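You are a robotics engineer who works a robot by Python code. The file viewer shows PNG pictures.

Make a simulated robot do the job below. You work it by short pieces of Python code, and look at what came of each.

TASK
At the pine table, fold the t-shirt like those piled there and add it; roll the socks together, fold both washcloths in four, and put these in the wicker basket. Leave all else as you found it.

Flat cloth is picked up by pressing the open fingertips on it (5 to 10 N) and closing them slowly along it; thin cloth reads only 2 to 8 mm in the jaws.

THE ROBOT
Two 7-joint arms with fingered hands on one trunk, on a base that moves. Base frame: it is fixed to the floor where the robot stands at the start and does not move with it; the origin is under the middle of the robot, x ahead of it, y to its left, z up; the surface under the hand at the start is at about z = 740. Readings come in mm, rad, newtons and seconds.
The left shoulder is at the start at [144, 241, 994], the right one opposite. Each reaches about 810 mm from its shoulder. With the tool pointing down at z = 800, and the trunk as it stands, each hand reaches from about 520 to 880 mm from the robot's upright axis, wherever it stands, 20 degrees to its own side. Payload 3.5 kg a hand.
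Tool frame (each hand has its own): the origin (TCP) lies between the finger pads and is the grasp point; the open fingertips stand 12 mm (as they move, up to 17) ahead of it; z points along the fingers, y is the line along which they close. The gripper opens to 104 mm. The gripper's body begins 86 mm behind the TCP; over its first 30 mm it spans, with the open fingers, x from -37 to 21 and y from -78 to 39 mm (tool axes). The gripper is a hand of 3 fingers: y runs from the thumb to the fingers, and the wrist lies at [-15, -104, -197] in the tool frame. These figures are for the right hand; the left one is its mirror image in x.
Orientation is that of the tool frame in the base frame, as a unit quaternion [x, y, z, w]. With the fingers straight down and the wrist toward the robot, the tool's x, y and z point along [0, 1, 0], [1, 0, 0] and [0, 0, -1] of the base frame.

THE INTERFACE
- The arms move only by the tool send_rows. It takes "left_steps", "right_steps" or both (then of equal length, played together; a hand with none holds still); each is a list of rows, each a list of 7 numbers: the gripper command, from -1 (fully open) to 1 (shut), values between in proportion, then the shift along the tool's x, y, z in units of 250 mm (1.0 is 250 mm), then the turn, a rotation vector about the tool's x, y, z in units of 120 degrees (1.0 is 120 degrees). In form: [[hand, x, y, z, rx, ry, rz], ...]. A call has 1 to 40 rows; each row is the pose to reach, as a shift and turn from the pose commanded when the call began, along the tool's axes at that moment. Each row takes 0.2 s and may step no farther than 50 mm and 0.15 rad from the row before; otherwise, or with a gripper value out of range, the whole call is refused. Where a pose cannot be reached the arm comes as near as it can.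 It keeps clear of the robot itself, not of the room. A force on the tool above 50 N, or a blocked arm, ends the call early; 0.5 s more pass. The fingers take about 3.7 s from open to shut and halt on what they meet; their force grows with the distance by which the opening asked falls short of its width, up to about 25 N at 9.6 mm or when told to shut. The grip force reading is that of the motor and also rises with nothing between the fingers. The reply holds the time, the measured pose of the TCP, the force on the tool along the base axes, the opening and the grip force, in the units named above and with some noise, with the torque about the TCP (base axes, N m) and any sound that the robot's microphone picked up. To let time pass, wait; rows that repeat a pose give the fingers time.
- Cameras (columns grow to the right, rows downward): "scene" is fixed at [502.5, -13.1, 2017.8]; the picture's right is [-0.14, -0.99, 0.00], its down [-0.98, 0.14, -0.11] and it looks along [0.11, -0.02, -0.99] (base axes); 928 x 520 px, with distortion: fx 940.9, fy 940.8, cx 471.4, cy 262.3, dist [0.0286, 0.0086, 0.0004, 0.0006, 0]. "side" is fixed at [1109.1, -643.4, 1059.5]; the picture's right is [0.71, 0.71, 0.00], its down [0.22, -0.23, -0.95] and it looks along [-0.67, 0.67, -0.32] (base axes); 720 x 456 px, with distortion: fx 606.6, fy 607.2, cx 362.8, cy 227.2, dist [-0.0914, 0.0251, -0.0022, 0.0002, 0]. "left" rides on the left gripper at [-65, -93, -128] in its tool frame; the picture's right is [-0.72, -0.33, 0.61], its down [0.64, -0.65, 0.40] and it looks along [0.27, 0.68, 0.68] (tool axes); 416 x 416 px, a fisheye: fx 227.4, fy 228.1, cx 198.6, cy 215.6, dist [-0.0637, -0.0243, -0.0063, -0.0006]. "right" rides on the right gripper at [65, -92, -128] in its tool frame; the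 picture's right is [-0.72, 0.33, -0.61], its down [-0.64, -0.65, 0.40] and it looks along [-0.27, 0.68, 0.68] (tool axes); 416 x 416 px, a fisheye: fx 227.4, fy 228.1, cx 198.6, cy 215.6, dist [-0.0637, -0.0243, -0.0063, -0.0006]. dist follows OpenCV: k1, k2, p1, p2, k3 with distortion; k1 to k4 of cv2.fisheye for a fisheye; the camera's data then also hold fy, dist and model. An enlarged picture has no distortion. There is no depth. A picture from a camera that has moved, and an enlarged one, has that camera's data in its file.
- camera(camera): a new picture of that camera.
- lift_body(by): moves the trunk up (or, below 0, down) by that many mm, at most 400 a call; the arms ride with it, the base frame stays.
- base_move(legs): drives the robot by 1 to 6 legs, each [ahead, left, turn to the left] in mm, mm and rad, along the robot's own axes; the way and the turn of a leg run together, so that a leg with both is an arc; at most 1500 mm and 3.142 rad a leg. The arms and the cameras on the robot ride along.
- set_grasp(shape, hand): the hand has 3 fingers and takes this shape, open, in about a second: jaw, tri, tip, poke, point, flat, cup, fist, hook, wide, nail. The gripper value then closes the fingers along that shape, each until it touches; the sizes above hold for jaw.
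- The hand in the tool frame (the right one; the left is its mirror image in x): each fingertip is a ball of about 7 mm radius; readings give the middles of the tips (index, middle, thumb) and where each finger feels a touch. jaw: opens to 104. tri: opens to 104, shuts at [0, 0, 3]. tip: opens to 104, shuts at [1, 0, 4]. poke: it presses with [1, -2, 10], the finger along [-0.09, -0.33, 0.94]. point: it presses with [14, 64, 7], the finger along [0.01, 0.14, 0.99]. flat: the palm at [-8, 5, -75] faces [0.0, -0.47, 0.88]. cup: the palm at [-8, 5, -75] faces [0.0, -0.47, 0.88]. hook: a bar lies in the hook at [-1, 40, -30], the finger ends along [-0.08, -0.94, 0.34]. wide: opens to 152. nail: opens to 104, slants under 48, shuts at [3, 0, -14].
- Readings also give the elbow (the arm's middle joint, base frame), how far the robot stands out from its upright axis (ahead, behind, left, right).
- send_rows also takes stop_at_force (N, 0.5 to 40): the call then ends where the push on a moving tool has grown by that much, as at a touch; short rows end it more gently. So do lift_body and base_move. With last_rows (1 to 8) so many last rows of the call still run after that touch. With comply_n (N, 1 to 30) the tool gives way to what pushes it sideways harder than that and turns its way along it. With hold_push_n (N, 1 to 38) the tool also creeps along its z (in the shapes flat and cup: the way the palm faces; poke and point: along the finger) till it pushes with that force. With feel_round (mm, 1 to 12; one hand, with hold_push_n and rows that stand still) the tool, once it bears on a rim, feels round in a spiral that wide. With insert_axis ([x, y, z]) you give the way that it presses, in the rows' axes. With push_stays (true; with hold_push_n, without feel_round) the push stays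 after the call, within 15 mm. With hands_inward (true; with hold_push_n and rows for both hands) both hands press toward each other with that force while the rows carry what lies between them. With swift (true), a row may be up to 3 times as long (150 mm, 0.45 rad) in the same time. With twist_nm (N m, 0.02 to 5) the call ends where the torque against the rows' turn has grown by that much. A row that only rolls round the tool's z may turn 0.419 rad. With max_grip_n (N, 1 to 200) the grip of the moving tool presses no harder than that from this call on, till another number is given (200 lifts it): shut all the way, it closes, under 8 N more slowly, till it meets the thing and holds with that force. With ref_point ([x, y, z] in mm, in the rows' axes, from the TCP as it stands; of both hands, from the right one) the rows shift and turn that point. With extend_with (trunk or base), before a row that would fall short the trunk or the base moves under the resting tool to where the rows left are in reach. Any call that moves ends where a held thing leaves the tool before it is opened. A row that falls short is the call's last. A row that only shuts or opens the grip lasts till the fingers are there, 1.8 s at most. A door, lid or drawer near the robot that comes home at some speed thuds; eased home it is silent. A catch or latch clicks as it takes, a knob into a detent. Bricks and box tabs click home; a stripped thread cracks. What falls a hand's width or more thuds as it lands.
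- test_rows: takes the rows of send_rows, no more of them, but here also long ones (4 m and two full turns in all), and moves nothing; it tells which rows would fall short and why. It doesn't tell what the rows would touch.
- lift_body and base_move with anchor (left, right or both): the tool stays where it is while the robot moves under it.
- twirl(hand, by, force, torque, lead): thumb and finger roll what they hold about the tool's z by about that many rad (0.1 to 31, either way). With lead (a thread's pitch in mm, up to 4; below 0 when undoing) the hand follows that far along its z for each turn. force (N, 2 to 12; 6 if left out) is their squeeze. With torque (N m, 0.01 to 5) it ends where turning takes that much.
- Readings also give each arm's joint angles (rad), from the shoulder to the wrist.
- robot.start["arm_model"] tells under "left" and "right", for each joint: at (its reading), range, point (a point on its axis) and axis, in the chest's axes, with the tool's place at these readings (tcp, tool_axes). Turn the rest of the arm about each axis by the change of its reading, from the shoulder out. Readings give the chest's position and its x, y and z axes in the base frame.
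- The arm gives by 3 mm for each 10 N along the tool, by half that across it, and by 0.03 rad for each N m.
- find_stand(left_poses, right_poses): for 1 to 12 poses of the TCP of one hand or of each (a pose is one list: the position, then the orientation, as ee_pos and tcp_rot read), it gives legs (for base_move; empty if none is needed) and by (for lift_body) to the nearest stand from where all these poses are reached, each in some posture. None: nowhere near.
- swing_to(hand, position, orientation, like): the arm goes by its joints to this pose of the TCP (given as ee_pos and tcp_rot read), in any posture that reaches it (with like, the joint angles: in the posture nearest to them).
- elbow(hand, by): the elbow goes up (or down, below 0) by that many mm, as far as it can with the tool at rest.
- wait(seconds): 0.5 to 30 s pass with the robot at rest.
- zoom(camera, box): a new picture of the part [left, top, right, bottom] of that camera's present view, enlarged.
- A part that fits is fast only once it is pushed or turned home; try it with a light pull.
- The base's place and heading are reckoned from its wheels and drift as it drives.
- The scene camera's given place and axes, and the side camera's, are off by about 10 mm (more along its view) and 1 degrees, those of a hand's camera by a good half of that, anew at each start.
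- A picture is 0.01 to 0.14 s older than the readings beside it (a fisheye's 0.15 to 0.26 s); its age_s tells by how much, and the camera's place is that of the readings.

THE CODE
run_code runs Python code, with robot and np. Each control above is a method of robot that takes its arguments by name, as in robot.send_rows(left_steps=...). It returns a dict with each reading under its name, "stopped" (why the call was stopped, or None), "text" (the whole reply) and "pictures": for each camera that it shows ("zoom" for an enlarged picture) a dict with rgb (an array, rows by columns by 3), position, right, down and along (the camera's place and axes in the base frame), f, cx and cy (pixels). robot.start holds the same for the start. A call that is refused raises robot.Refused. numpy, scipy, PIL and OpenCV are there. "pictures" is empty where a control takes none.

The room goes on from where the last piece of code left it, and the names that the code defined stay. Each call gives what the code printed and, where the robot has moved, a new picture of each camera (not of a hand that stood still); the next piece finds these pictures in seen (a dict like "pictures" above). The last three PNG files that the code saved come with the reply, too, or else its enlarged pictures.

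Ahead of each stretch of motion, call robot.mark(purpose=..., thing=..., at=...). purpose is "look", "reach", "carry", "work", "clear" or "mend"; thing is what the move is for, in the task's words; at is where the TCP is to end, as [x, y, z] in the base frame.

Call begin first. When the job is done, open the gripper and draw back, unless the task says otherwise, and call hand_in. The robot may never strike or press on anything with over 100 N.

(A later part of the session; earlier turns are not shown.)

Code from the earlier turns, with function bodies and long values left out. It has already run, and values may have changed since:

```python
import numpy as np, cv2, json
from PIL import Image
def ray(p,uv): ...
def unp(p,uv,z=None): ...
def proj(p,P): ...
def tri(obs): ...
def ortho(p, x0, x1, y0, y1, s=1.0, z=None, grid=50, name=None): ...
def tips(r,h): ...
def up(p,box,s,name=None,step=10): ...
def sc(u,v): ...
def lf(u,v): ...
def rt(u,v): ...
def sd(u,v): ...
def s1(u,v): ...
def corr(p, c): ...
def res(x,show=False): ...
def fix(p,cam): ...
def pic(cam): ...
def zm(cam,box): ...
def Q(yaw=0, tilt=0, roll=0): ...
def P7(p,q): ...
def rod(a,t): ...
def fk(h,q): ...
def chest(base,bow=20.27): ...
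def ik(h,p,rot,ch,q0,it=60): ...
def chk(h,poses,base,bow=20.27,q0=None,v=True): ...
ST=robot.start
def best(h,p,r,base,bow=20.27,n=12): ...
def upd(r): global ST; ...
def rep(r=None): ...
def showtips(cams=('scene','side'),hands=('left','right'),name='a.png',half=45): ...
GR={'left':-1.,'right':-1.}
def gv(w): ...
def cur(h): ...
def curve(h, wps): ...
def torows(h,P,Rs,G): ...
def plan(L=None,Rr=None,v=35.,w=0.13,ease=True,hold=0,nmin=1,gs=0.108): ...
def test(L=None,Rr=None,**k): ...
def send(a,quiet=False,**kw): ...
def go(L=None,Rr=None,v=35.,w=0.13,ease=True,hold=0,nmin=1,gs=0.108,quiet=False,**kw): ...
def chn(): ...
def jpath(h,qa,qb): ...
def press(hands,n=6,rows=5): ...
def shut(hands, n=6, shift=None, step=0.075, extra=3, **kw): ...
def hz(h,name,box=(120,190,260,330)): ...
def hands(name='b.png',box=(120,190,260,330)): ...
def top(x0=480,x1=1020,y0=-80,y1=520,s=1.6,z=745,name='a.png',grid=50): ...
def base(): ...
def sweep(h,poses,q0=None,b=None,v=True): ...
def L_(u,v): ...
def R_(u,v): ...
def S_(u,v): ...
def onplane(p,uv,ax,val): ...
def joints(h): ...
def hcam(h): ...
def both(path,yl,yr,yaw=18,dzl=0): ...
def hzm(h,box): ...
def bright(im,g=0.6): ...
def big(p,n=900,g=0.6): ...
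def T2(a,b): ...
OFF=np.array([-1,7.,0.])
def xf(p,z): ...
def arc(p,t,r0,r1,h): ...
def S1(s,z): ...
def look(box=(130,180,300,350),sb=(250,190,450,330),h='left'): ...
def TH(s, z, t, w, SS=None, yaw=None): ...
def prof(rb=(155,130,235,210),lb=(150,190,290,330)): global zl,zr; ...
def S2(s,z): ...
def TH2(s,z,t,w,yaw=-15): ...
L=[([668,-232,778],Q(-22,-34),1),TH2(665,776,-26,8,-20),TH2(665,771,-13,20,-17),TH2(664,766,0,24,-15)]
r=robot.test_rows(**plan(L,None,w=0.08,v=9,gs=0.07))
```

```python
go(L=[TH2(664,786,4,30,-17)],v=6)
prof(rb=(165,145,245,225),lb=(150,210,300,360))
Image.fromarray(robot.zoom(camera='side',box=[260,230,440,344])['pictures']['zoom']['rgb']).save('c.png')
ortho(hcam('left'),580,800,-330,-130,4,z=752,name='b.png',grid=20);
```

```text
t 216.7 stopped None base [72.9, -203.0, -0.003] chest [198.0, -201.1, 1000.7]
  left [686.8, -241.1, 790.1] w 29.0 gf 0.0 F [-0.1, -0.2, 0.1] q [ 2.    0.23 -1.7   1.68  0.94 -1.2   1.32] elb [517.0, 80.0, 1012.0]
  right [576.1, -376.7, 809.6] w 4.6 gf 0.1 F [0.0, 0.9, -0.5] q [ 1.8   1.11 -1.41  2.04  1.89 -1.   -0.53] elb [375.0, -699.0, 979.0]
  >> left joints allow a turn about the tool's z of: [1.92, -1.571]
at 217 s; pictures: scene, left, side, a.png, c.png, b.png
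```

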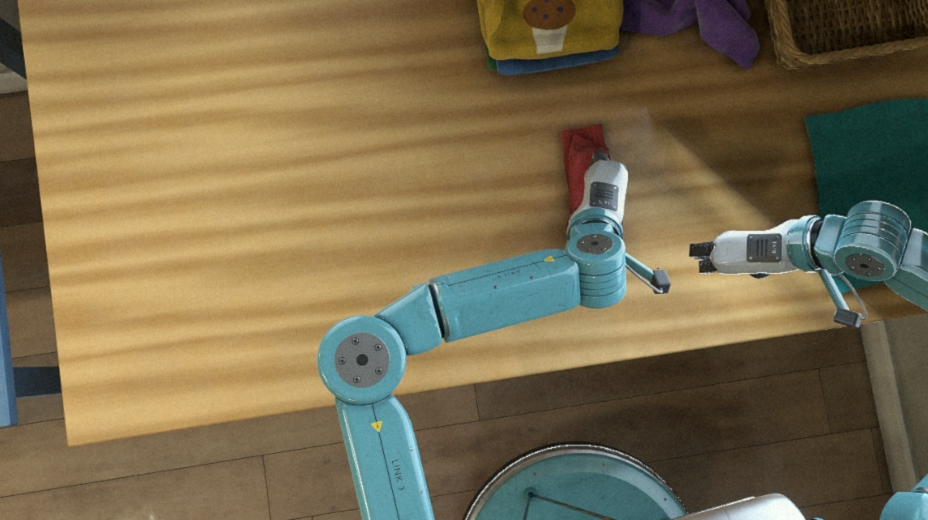

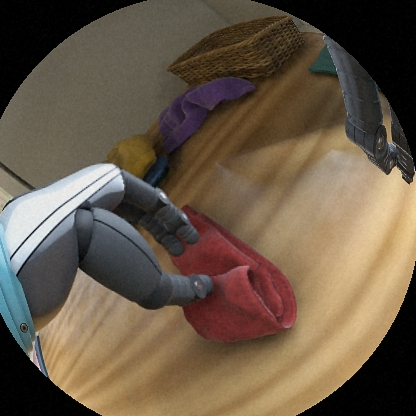

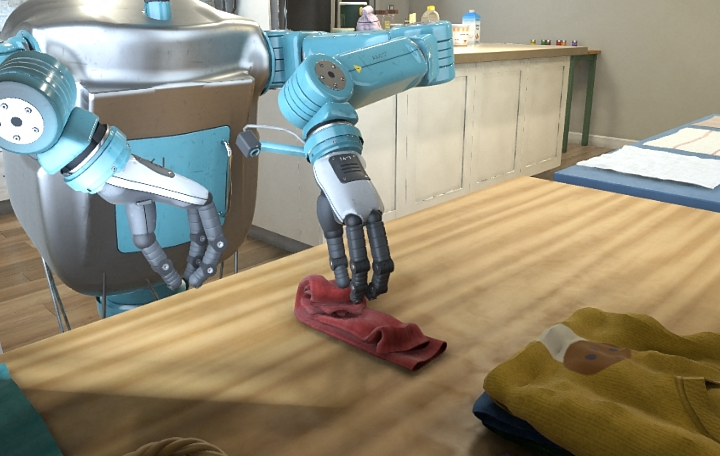

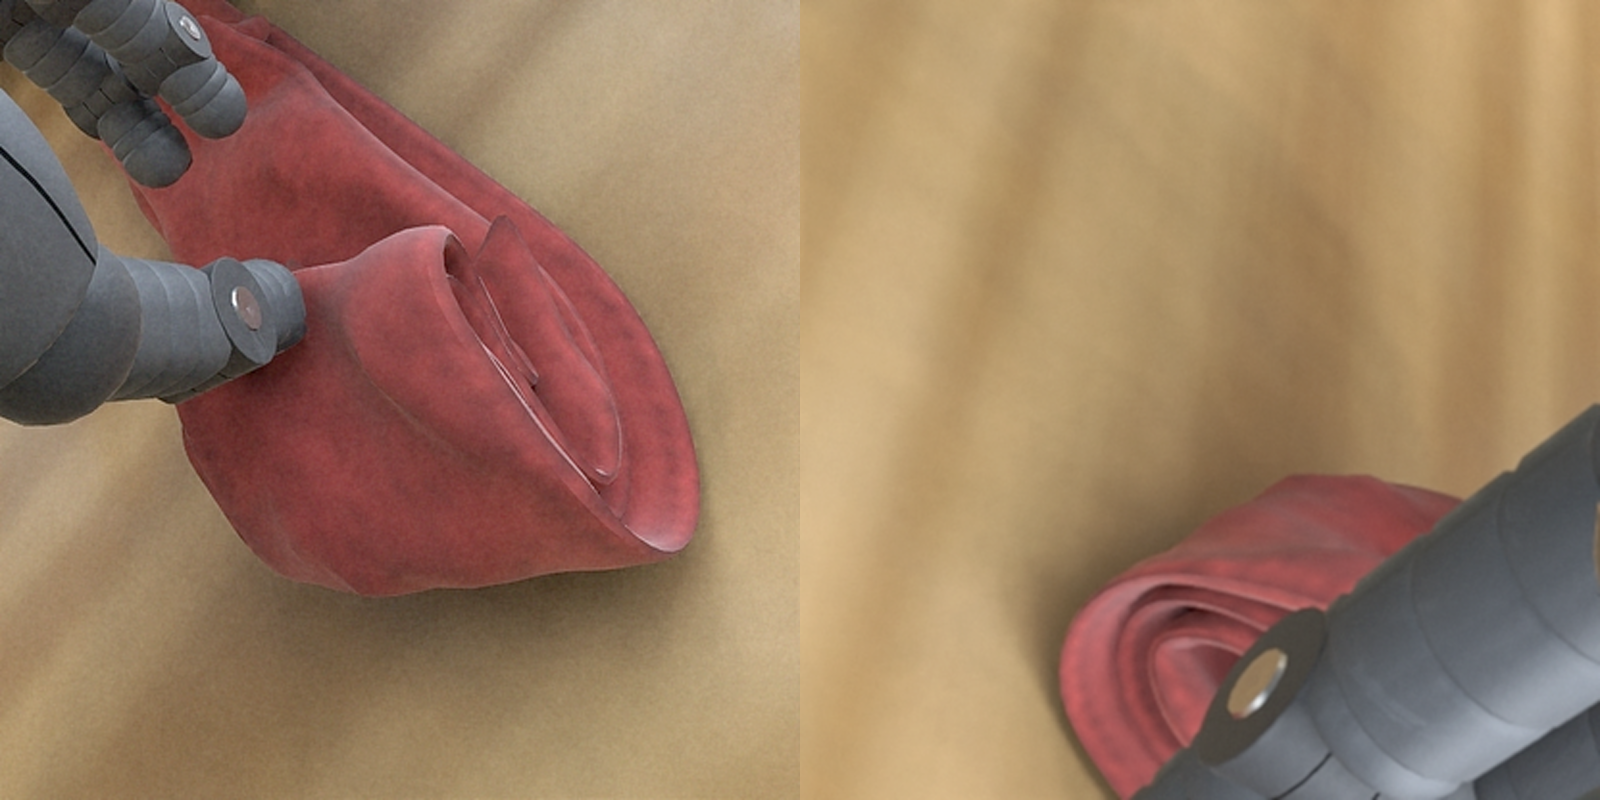

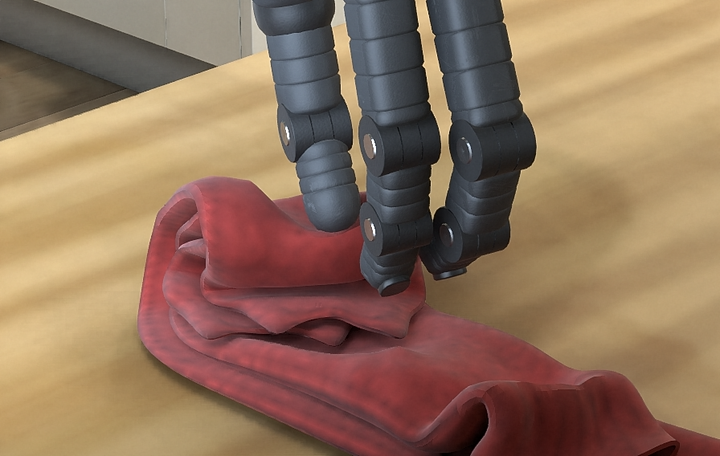

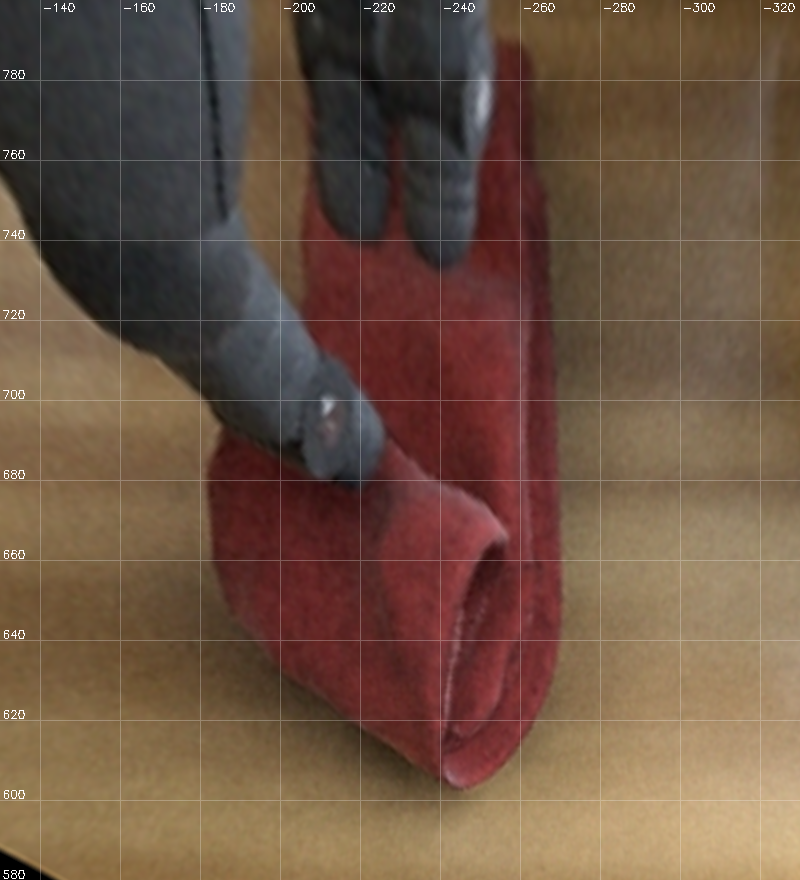

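```python
robot.mark(purpose='reach',thing='socks (hold the roll)',at=[640,-320,745])
r=upd(robot.set_grasp(shape='point',hand='right')); GR['right']=-1.; print(r['right_fingertips'],r['right_grip_width'])
def PT(p,yaw=80,t=20): 
    q=Q(yaw,t); return (np.array(p,float)-q.apply([14,64,7]),q,-1)
print(PT([648,-247,766]))
L=[TH2(664,786,4,30,-17),TH2(665,778,2,30,-17),TH2(666,768,0,30,-17)]
Rr=[PT([615,-300,835],79,12),PT([645,-262,815],80,18),PT([647,-249,796],80,20)]
r=robot.test_rows(**plan(L,Rr,v=22)); print(r['text'])
```

```text
[[14.4, 64.0, 0.3], [-10.2, -7.4, -56.1], [18.7, 34.1, -27.0]] 0.0
(array([ 650.928, -311.016,  750.689]), Rotation.from_matrix(array([[-0.985,  0.163,  0.059],
                            [ 0.174,  0.925,  0.337],
                            [ 0.   ,  0.342, -0.94 ]])), -1)
every row is in reach
left fingertips at the last pose, as now bent (base frame): [[709.0, -253.0, 767.0], [714.0, -237.0, 767.0], [668.0, -234.0, 768.0]]
right fingertips at the last pose, as now bent (base frame): [[647.0, -259.0, 802.0], [656.0, -347.0, 831.0], [636.0, -294.0, 817.0]]
at 218 s; pictures: scene, right, side
```

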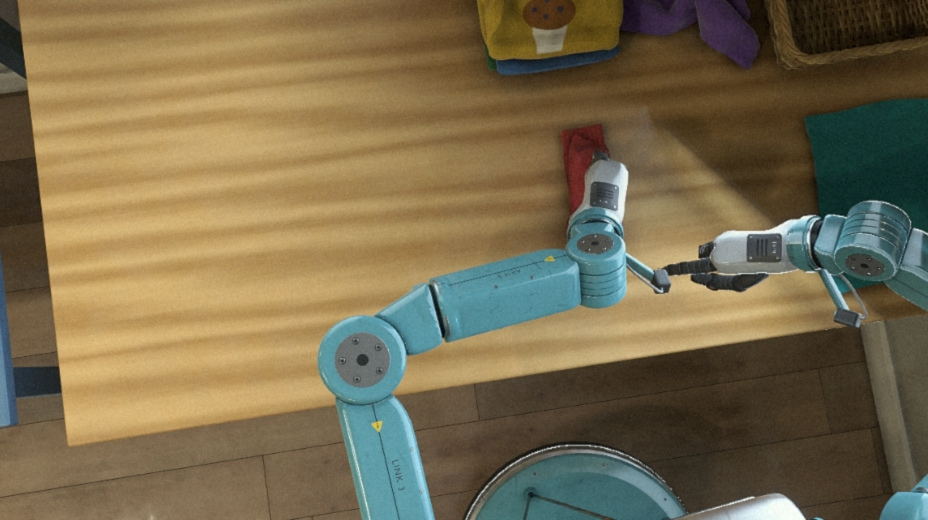

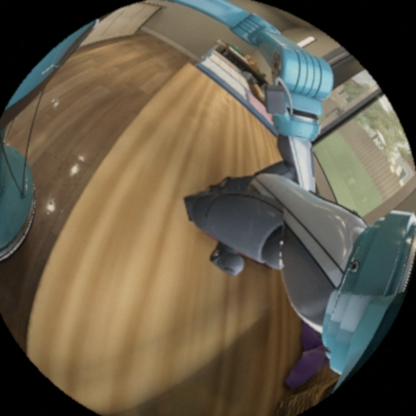

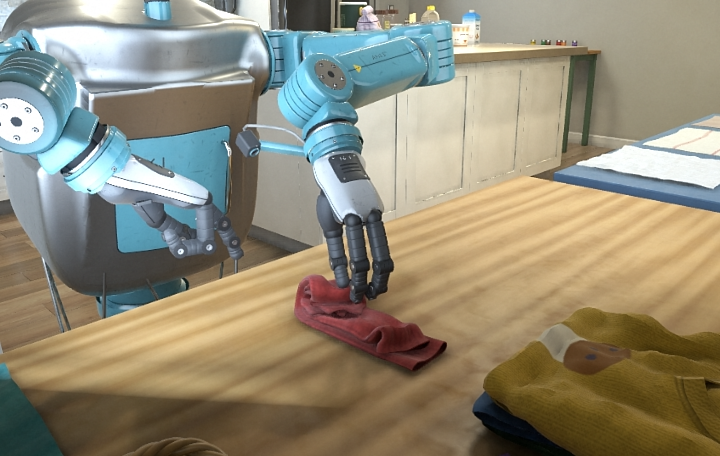

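```python
go(L,Rr+[PT([647,-248,769],80,20)],v=22,stop_at_force=None) if False else go(L,Rr+[PT([647,-248,769],80,20)],v=22)
Image.fromarray(robot.zoom(camera='side',box=[250,220,440,340])['pictures']['zoom']['rgb']).save('c.png')
Image.fromarray(big(hzm('left',[150,200,310,360]),800,0.8)).save('a.png')
```

```text
t 220.5 stopped None base [72.9, -203.0, -0.003] chest [198.0, -201.1, 1000.6]
  left [690.0, -241.3, 771.3] w 29.0 gf 0.1 F [0.0, -0.6, 0.9] q [ 1.97  0.2  -1.71  1.6   0.98 -1.2   1.27] elb [518.0, 70.0, 1003.0]
  right [650.6, -318.9, 753.3] w 0.0 gf 0.0 F [-0.6, 1.4, -1.5] q [ 1.54  0.88 -1.33  1.67  2.09 -0.8  -0.96] elb [417.0, -657.0, 920.0]
  >> left joints allow a turn about the tool's z of: [1.745, -1.571] | right joints allow a turn about the tool's z of: [0.349, -2.443]
at 221 s; pictures: scene, right, left, side, c.png, a.png
```

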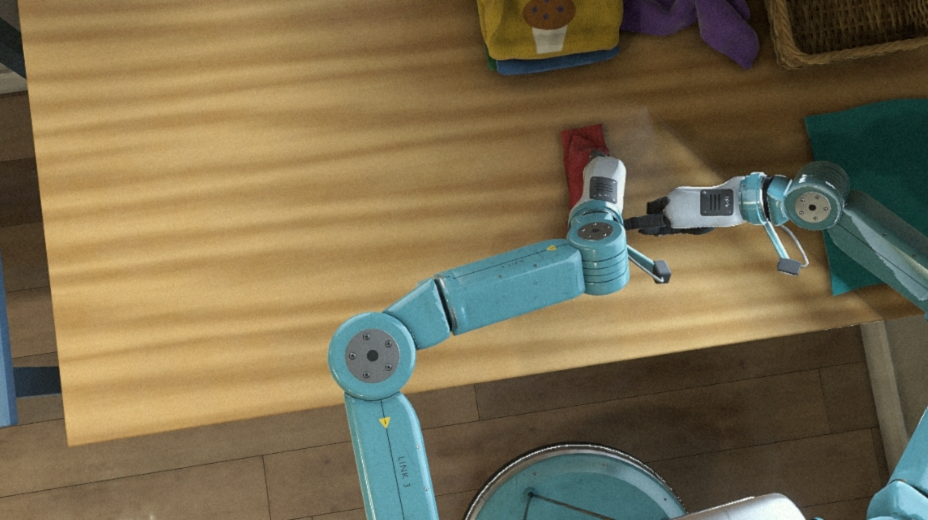

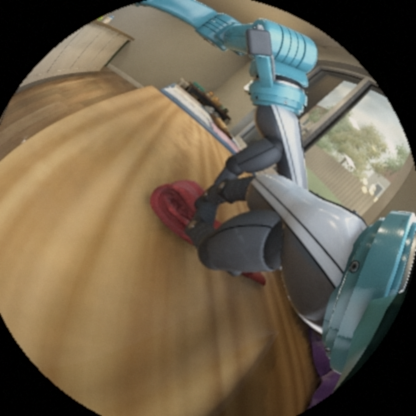

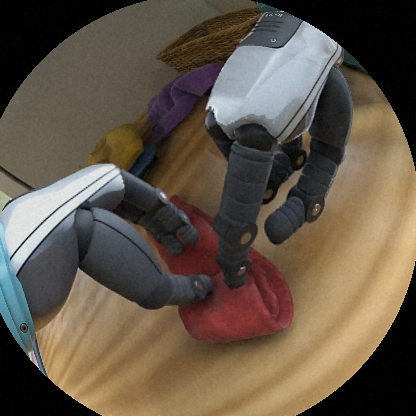

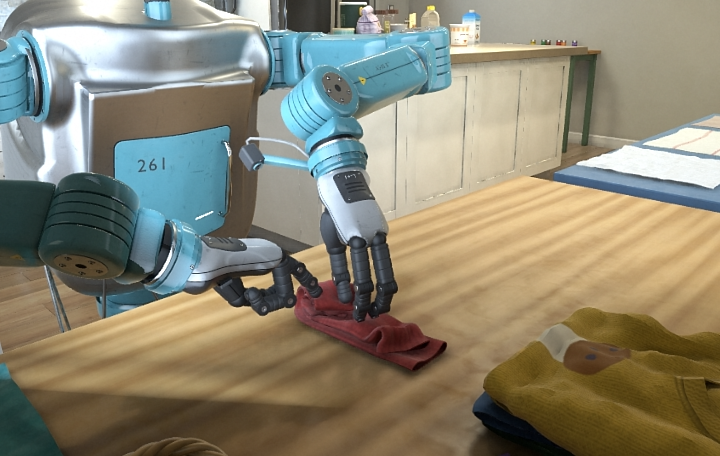

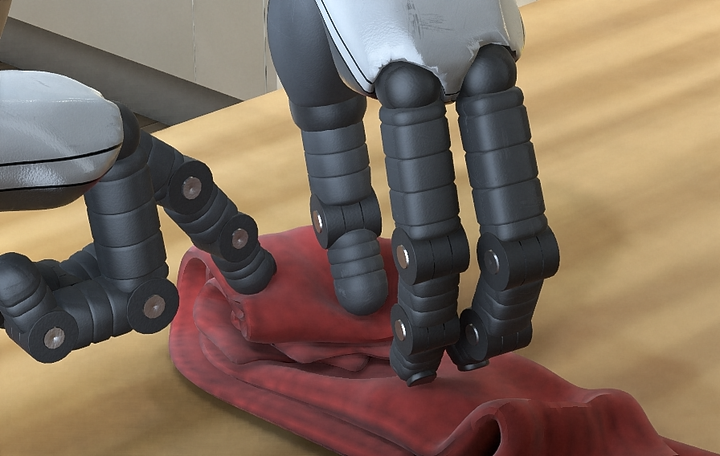

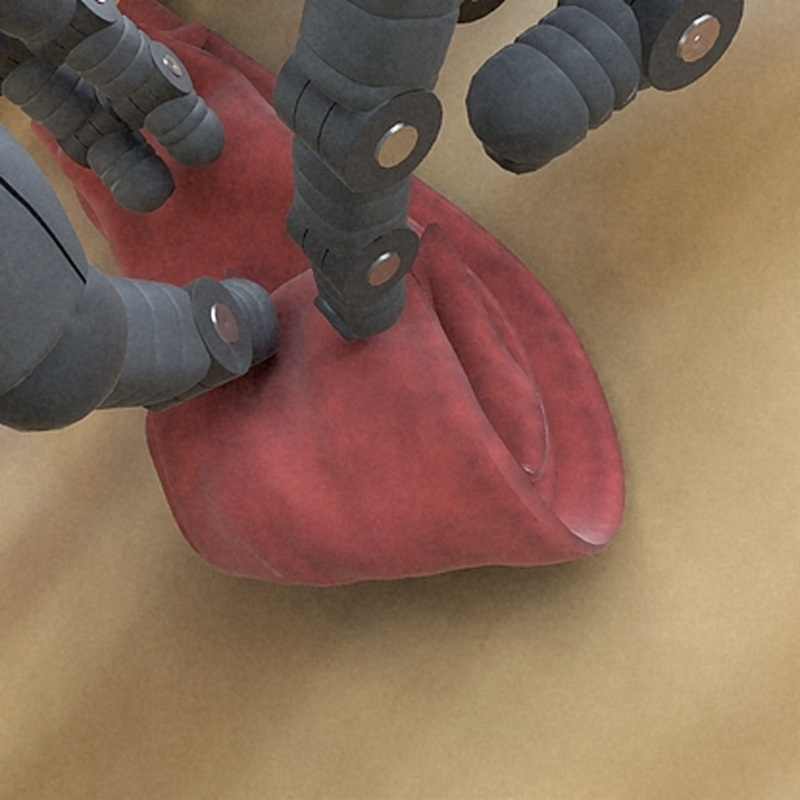

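```python
def TP(p,t,w,yaw):
    # pose from the thumb tip's centre
    q=Q(yaw,t); return (np.array(p,float)-q.apply([0,-(w/2+7.5),3]),q,gv(w))
def FP(p,t,w,yaw):
    q=Q(yaw,t); return (np.array(p,float)-q.apply([0,(w/2+7.5),3.5]),q,gv(w))
robot.mark(purpose='reach',thing='socks (roll)',at=[640,-222,764])
L=[TP([663,-228,797],4,36,-18),TP([630,-216,800],12,46,-20),TP([609,-209,780],19,53,-22),TP([609,-209,749],20,53,-22)]
r=robot.test_rows(**plan(L,None,v=18)); print(r['text'])
if 'every row' in r['text']:
    go(L,None,v=18); print(tips(ST,'left')+OFF)
    Image.fromarray(robot.zoom(camera='side',box=[250,220,440,340])['pictures']['zoom']['rgb']).save('c.png')
    prof(rb=(130,150,230,250),lb=(140,190,280,330))
```

```text
every row is in reach
left fingertips at the last pose, as now bent (base frame): [[657.0, -241.0, 767.0], [663.0, -225.0, 767.0], [619.0, -220.0, 753.0]]
t 222.6 stopped None base [72.9, -203.0, -0.003] chest [198.0, -201.1, 1000.7]
  left [638.8, -227.7, 763.6] w 51.9 gf 0.0 F [1.0, 0.6, 0.5] q [ 1.89  0.37 -1.82  2.08  0.39 -1.27  1.64] elb [508.0, 121.0, 977.0]
  right [650.4, -318.8, 753.5] w 0.0 gf 0.0 F [-0.7, 1.5, -1.8] q [ 1.54  0.88 -1.33  1.67  2.09 -0.8  -0.96] elb [417.0, -657.0, 920.0]
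  >> left joints allow a turn about the tool's z of: [3.316, -1.745]
[[ 665.887 -238.301  771.311]
 [ 672.645 -222.585  771.545]
 [ 608.782 -209.237  750.176]]
at 223 s; pictures: scene, left, side, c.png, a.png
```

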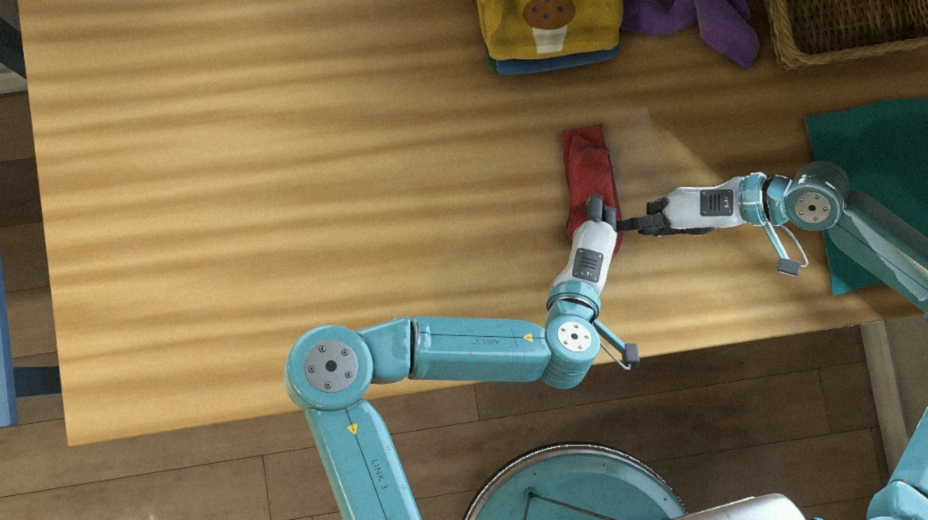

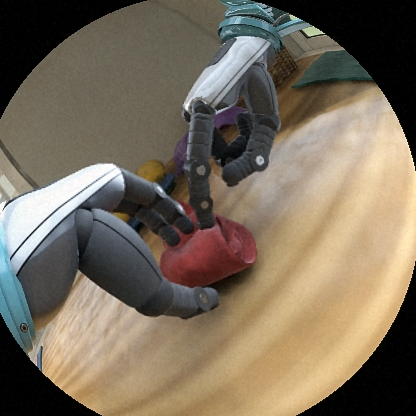

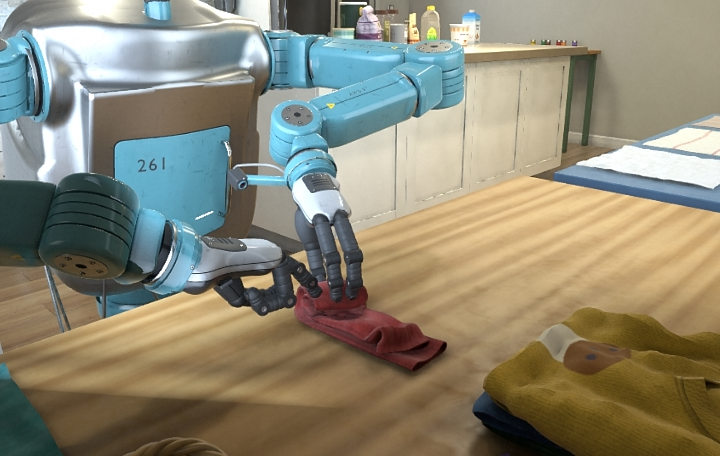

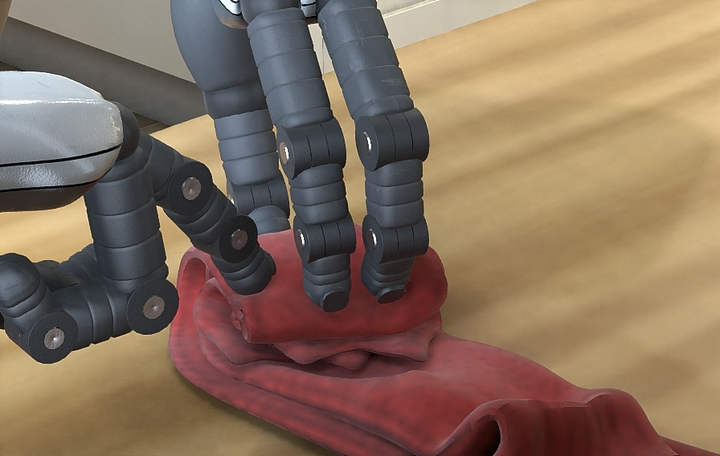

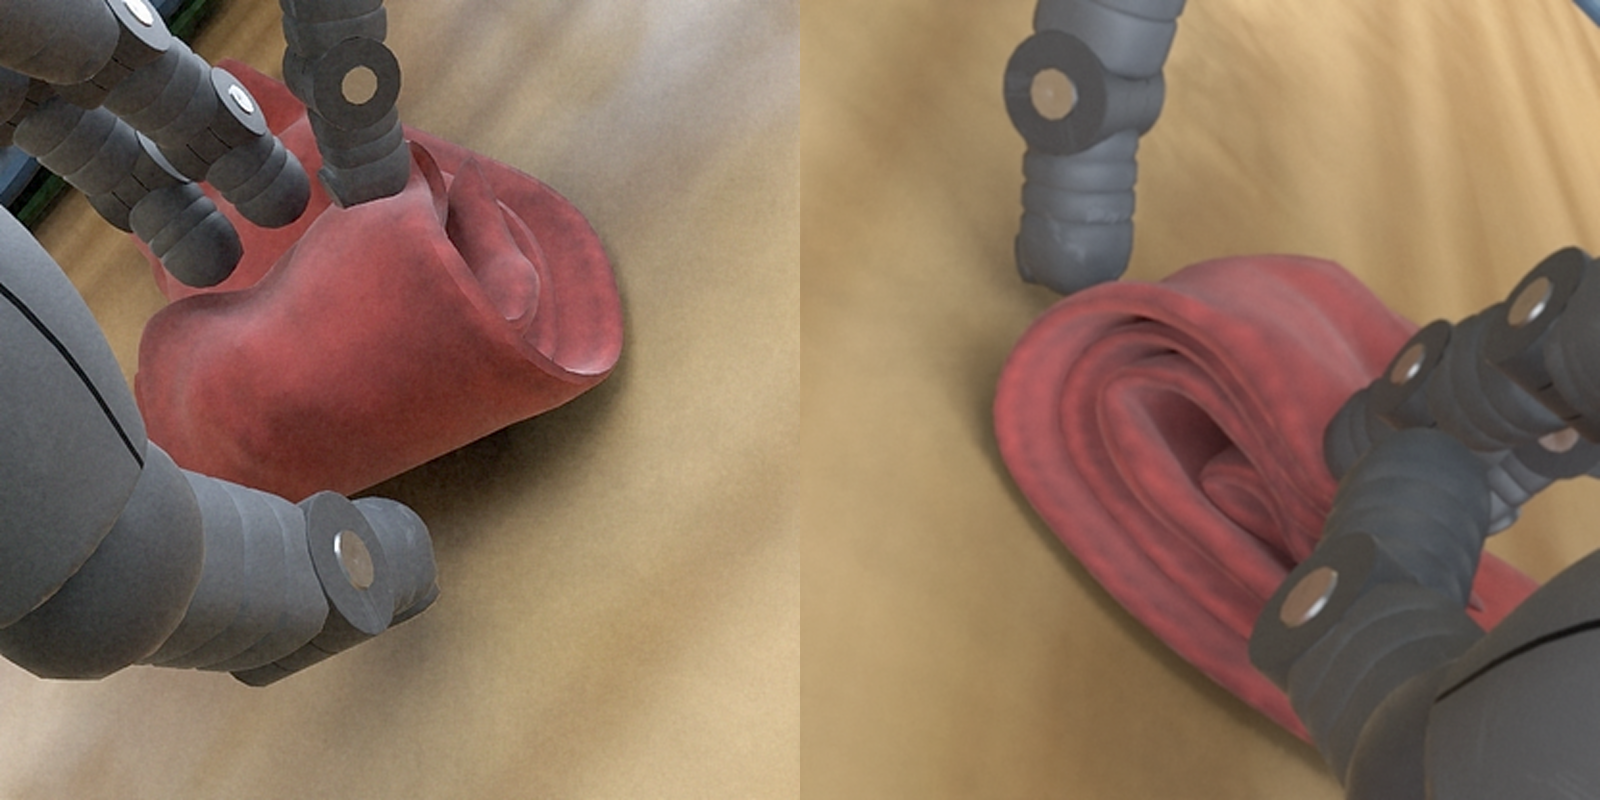

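```python
import inspect
rep()
```

```text
t 222.6 stopped None base [72.9, -203.0, -0.003] chest [198.0, -201.1, 1000.7]
  left [638.8, -227.7, 763.6] w 51.9 gf 0.0 F [1.0, 0.6, 0.5] q [ 1.89  0.37 -1.82  2.08  0.39 -1.27  1.64] elb [508.0, 121.0, 977.0]
  right [650.4, -318.8, 753.5] w 0.0 gf 0.0 F [-0.7, 1.5, -1.8] q [ 1.54  0.88 -1.33  1.67  2.09 -0.8  -0.96] elb [417.0, -657.0, 920.0]
at 223 s; pictures: none, as the robot has not moved
```

```python
look()
top(540,860,-380,-120,3.0,760,'c.png',50)
prof()
print(tips(ST,'left')+OFF); print(tips(ST,'right')+OFF)
```

```text
[[ 665.887 -238.301  771.311]
 [ 672.645 -222.585  771.545]
 [ 608.782 -209.237  750.176]]
[[ 645.776 -251.422  774.697]
 [ 655.028 -339.056  804.32 ]
 [ 636.417 -289.087  789.87 ]]
at 223 s; pictures: b.png, c.png, a.png
```

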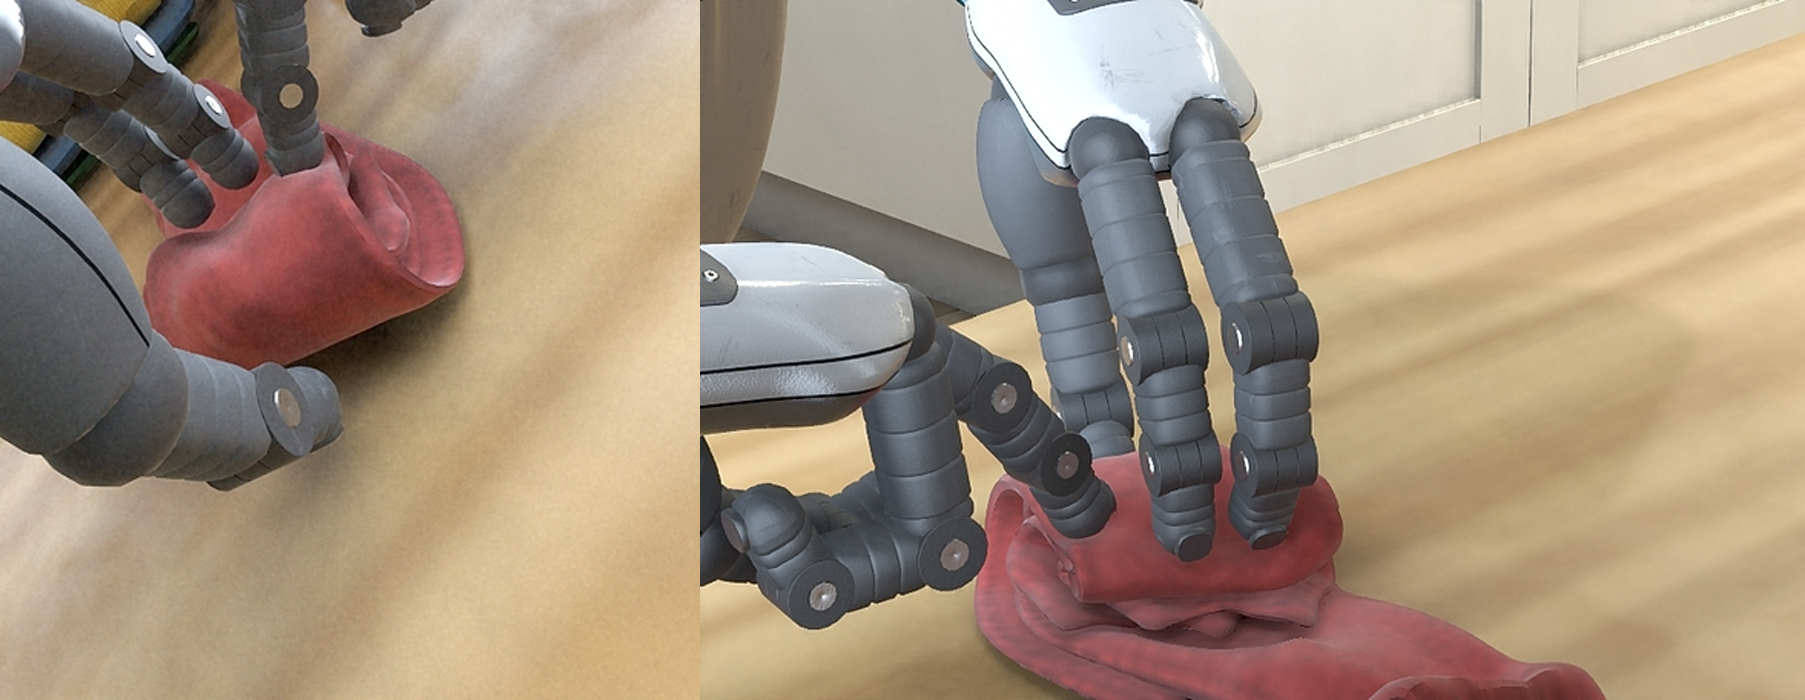

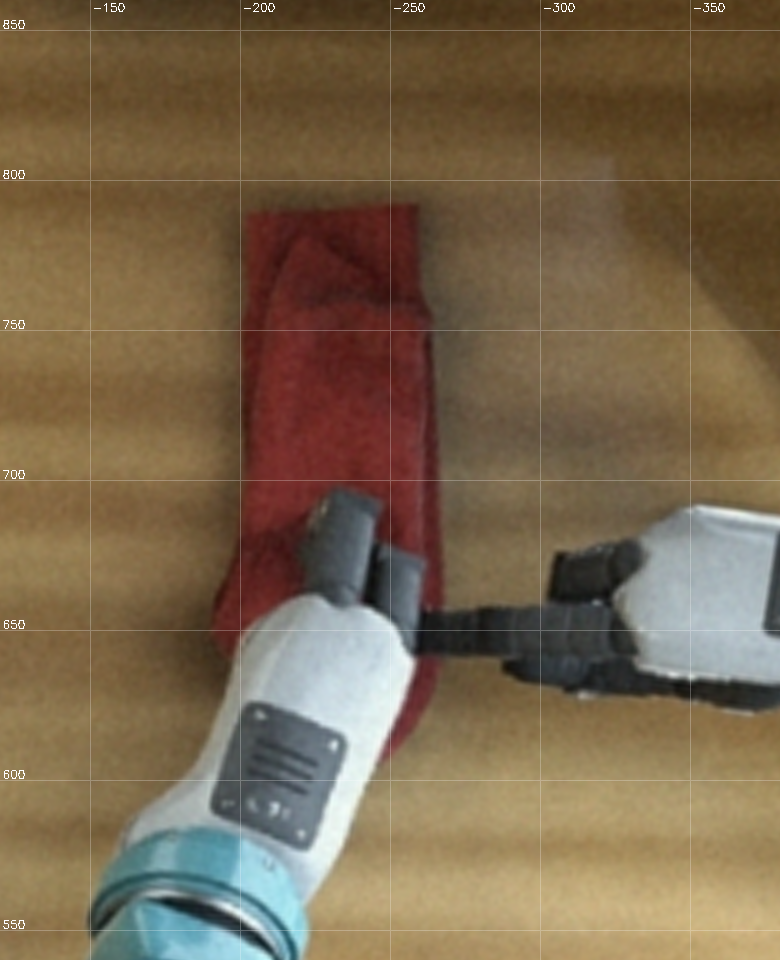

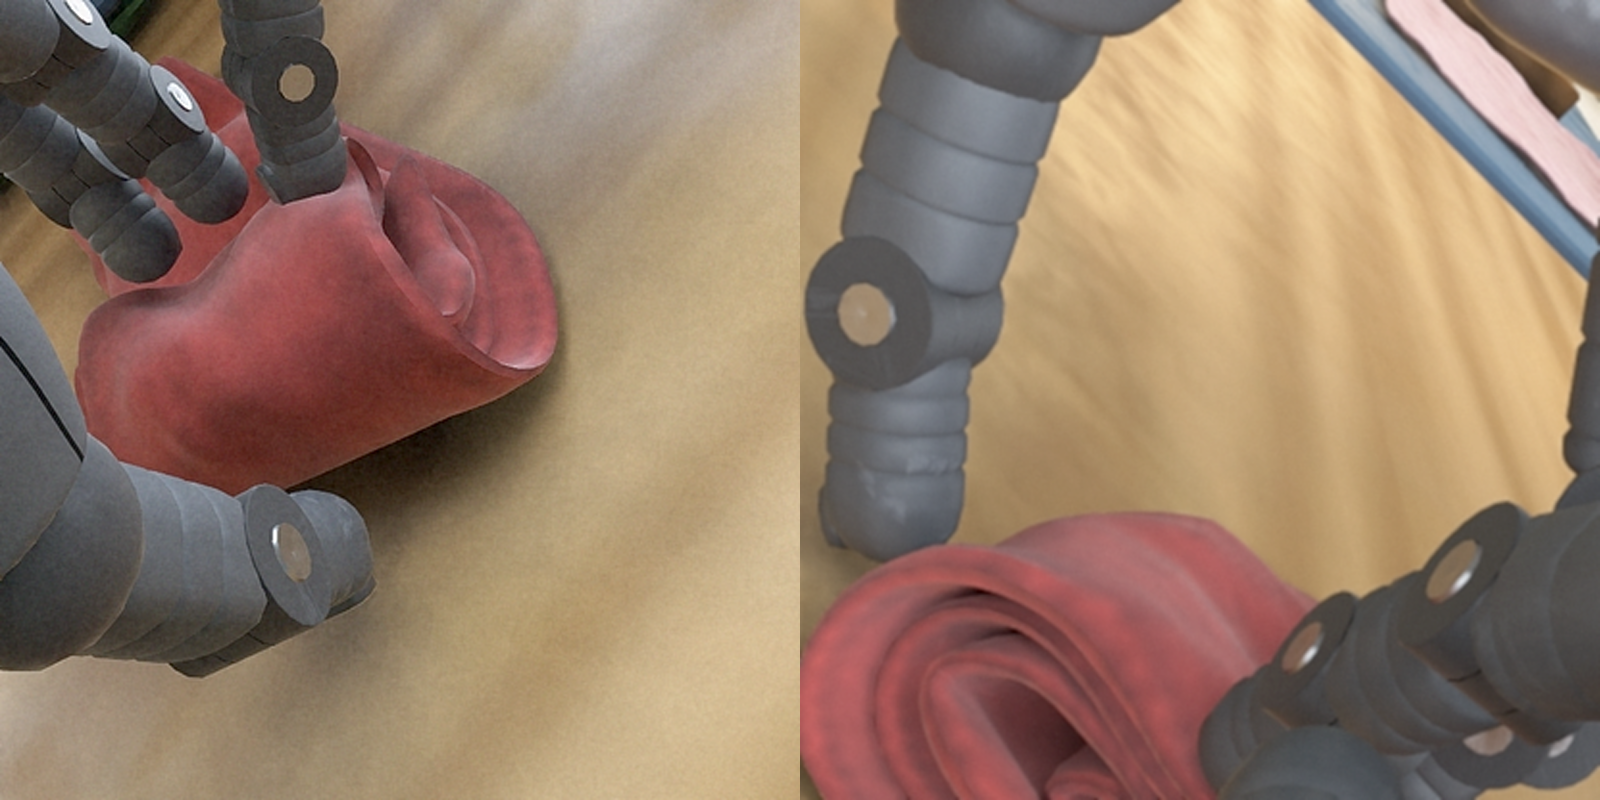

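```python
zr=hzm('right',[140,150,240,250]); 
zs=zm('side',[150,215,290,305]) if False else None
ps=pic('side'); u=proj(ps,np.array([660,-230,760.])); print(u)
u=np.ravel(u)
zs=zm('side',[int(u[0]-45),int(u[1]-35),int(u[0]+55),int(u[1]+35)])
Image.fromarray(np.hstack([big(zr,800,0.8),np.array(Image.fromarray(bright(zs['rgb']) if False else zs['rgb']).resize((1143,800),Image.LANCZOS))])).save('a.png')
path=[FP([671,-231,767],19,38,-20),FP([671,-231,766],5,28,-16),FP([669,-231,765],-20,24,-10),FP([664,-231,764],-45,22,-6)]
sweep('left',[(p,q) for p,q,g in path])
```

```text
[[339.581 301.56 ]]
  left [ 646. -222.  762.] [] err 0 margin 0.48 j4 elbow [499. 128. 921.] q [ 1.68  0.37 -1.6   2.04  0.35 -1.37  1.43]
  left [ 650. -225.  768.] [] err 0 margin 0.62 j6 elbow [512. 102. 959.] q [ 1.81  0.28 -1.57  1.86  0.74 -1.39  1.37]
  left [ 652. -228.  775.] [] err 0 margin 0.51 j2 elbow [ 519.   51. 1003.] q [ 1.96  0.11 -1.61  1.4   1.34 -1.41  1.14]
  left [ 653. -230.  780.] [] err 0 margin 0.20 j2 elbow [506. -42. 994.] q [ 1.93 -0.2  -1.59  0.6   1.68 -1.67  0.7 ]
at 223 s; pictures: a.png
```

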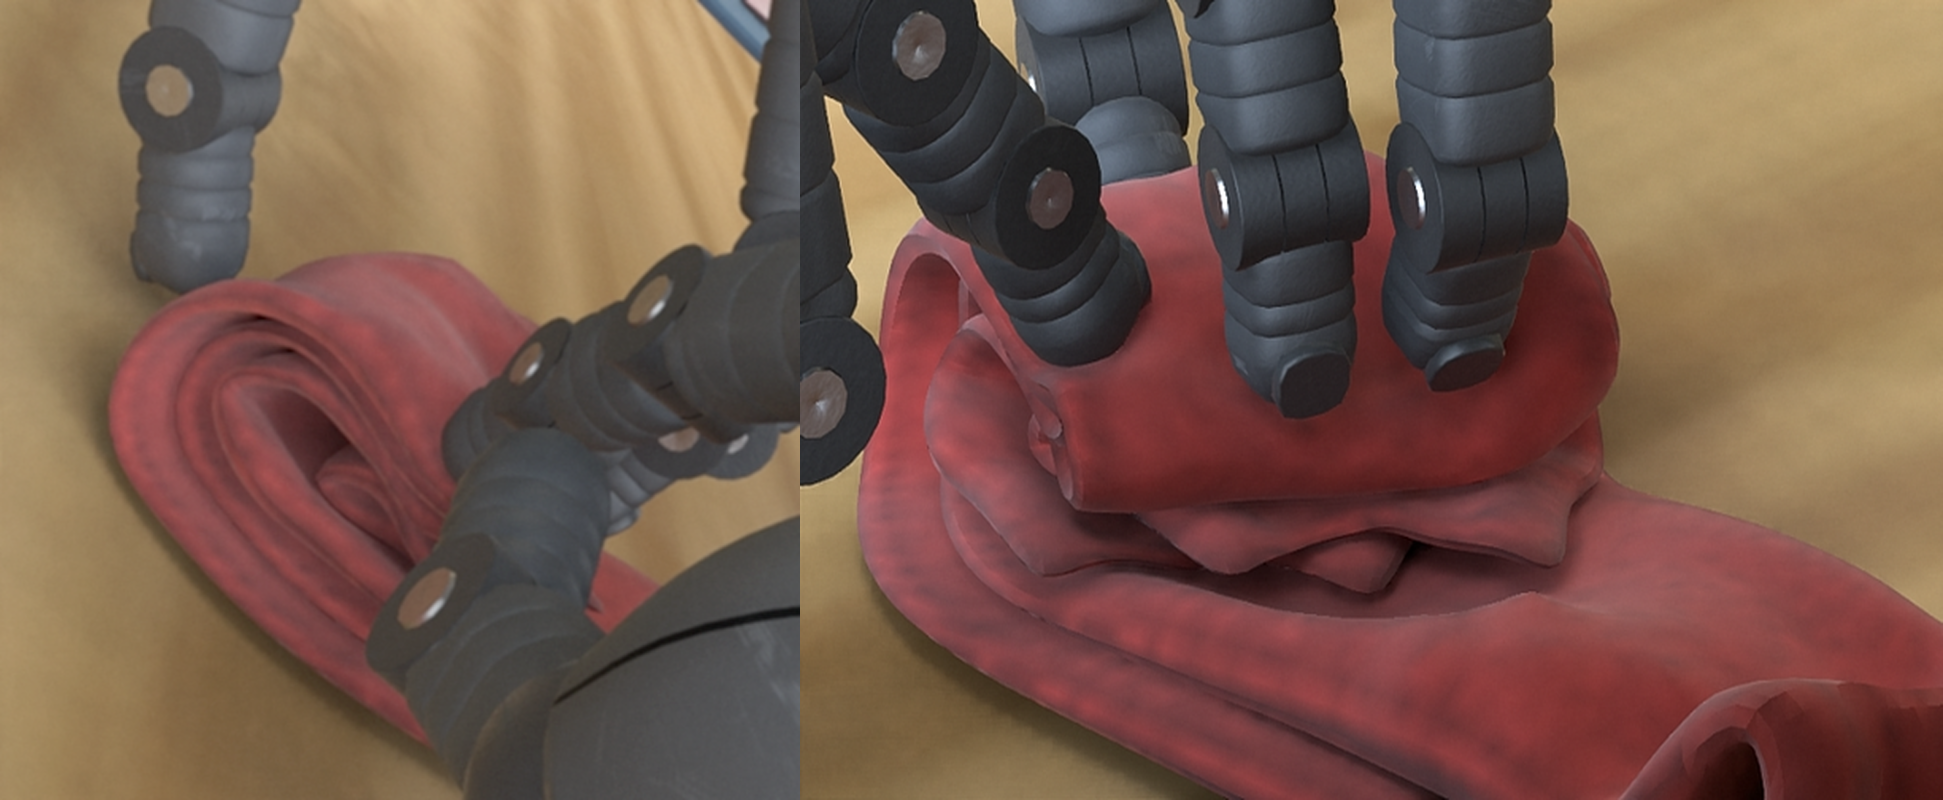

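```python
robot.mark(purpose='work',thing='socks',at=[650,-225,768])
go(L=[FP([672,-231,767],19,40,-20)],v=12,w=0.08,quiet=True)
a=plan(L=[FP([673,-232,766],8,30,-17),FP([672,-232,765],-5,26,-14)],Rr=[PT([648,-256,785],80,20),PT([652,-290,792],80,20)],v=14,w=0.07)
print(robot.test_rows(**a)['text'][:300])
send(a)
look(); prof(rb=(150,140,260,250))
```

```text
every row is in reach
left fingertips at the last pose, as now bent (base frame): [[671.0, -244.0, 764.0], [677.0, -228.0, 765.0], [636.0, -230.0, 770.0]]
right fingertips at the last pose, as now bent (base frame): [[653.0, -300.0, 798.0], [662.0, -388.0, 828.0], [643.0, -339.0, 812.0]]
t 226.4 stopped None base [72.9, -203.0, -0.003] chest [197.5, -201.1, 1001.6]
  left [653.7, -234.3, 770.6] w 16.8 gf 1.4 F [-0.1, -0.2, 0.1] q [ 1.98  0.21 -1.7   1.68  1.07 -1.29  1.34] elb [517.1, 73.0, 1008.0]
  right [656.6, -361.2, 777.3] w 0.0 gf 0.1 F [-0.7, 1.8, -1.7] q [ 1.57  0.96 -1.3   1.63  2.18 -0.91 -1.04] elb [403.0, -672.0, 934.0]
  >> left joints allow a turn about the tool's z of: [2.094, -1.571] | right joints allow a turn about the tool's z of: [0.524, -2.269]
at 226 s; pictures: scene, right, left, side, b.png, a.png
```

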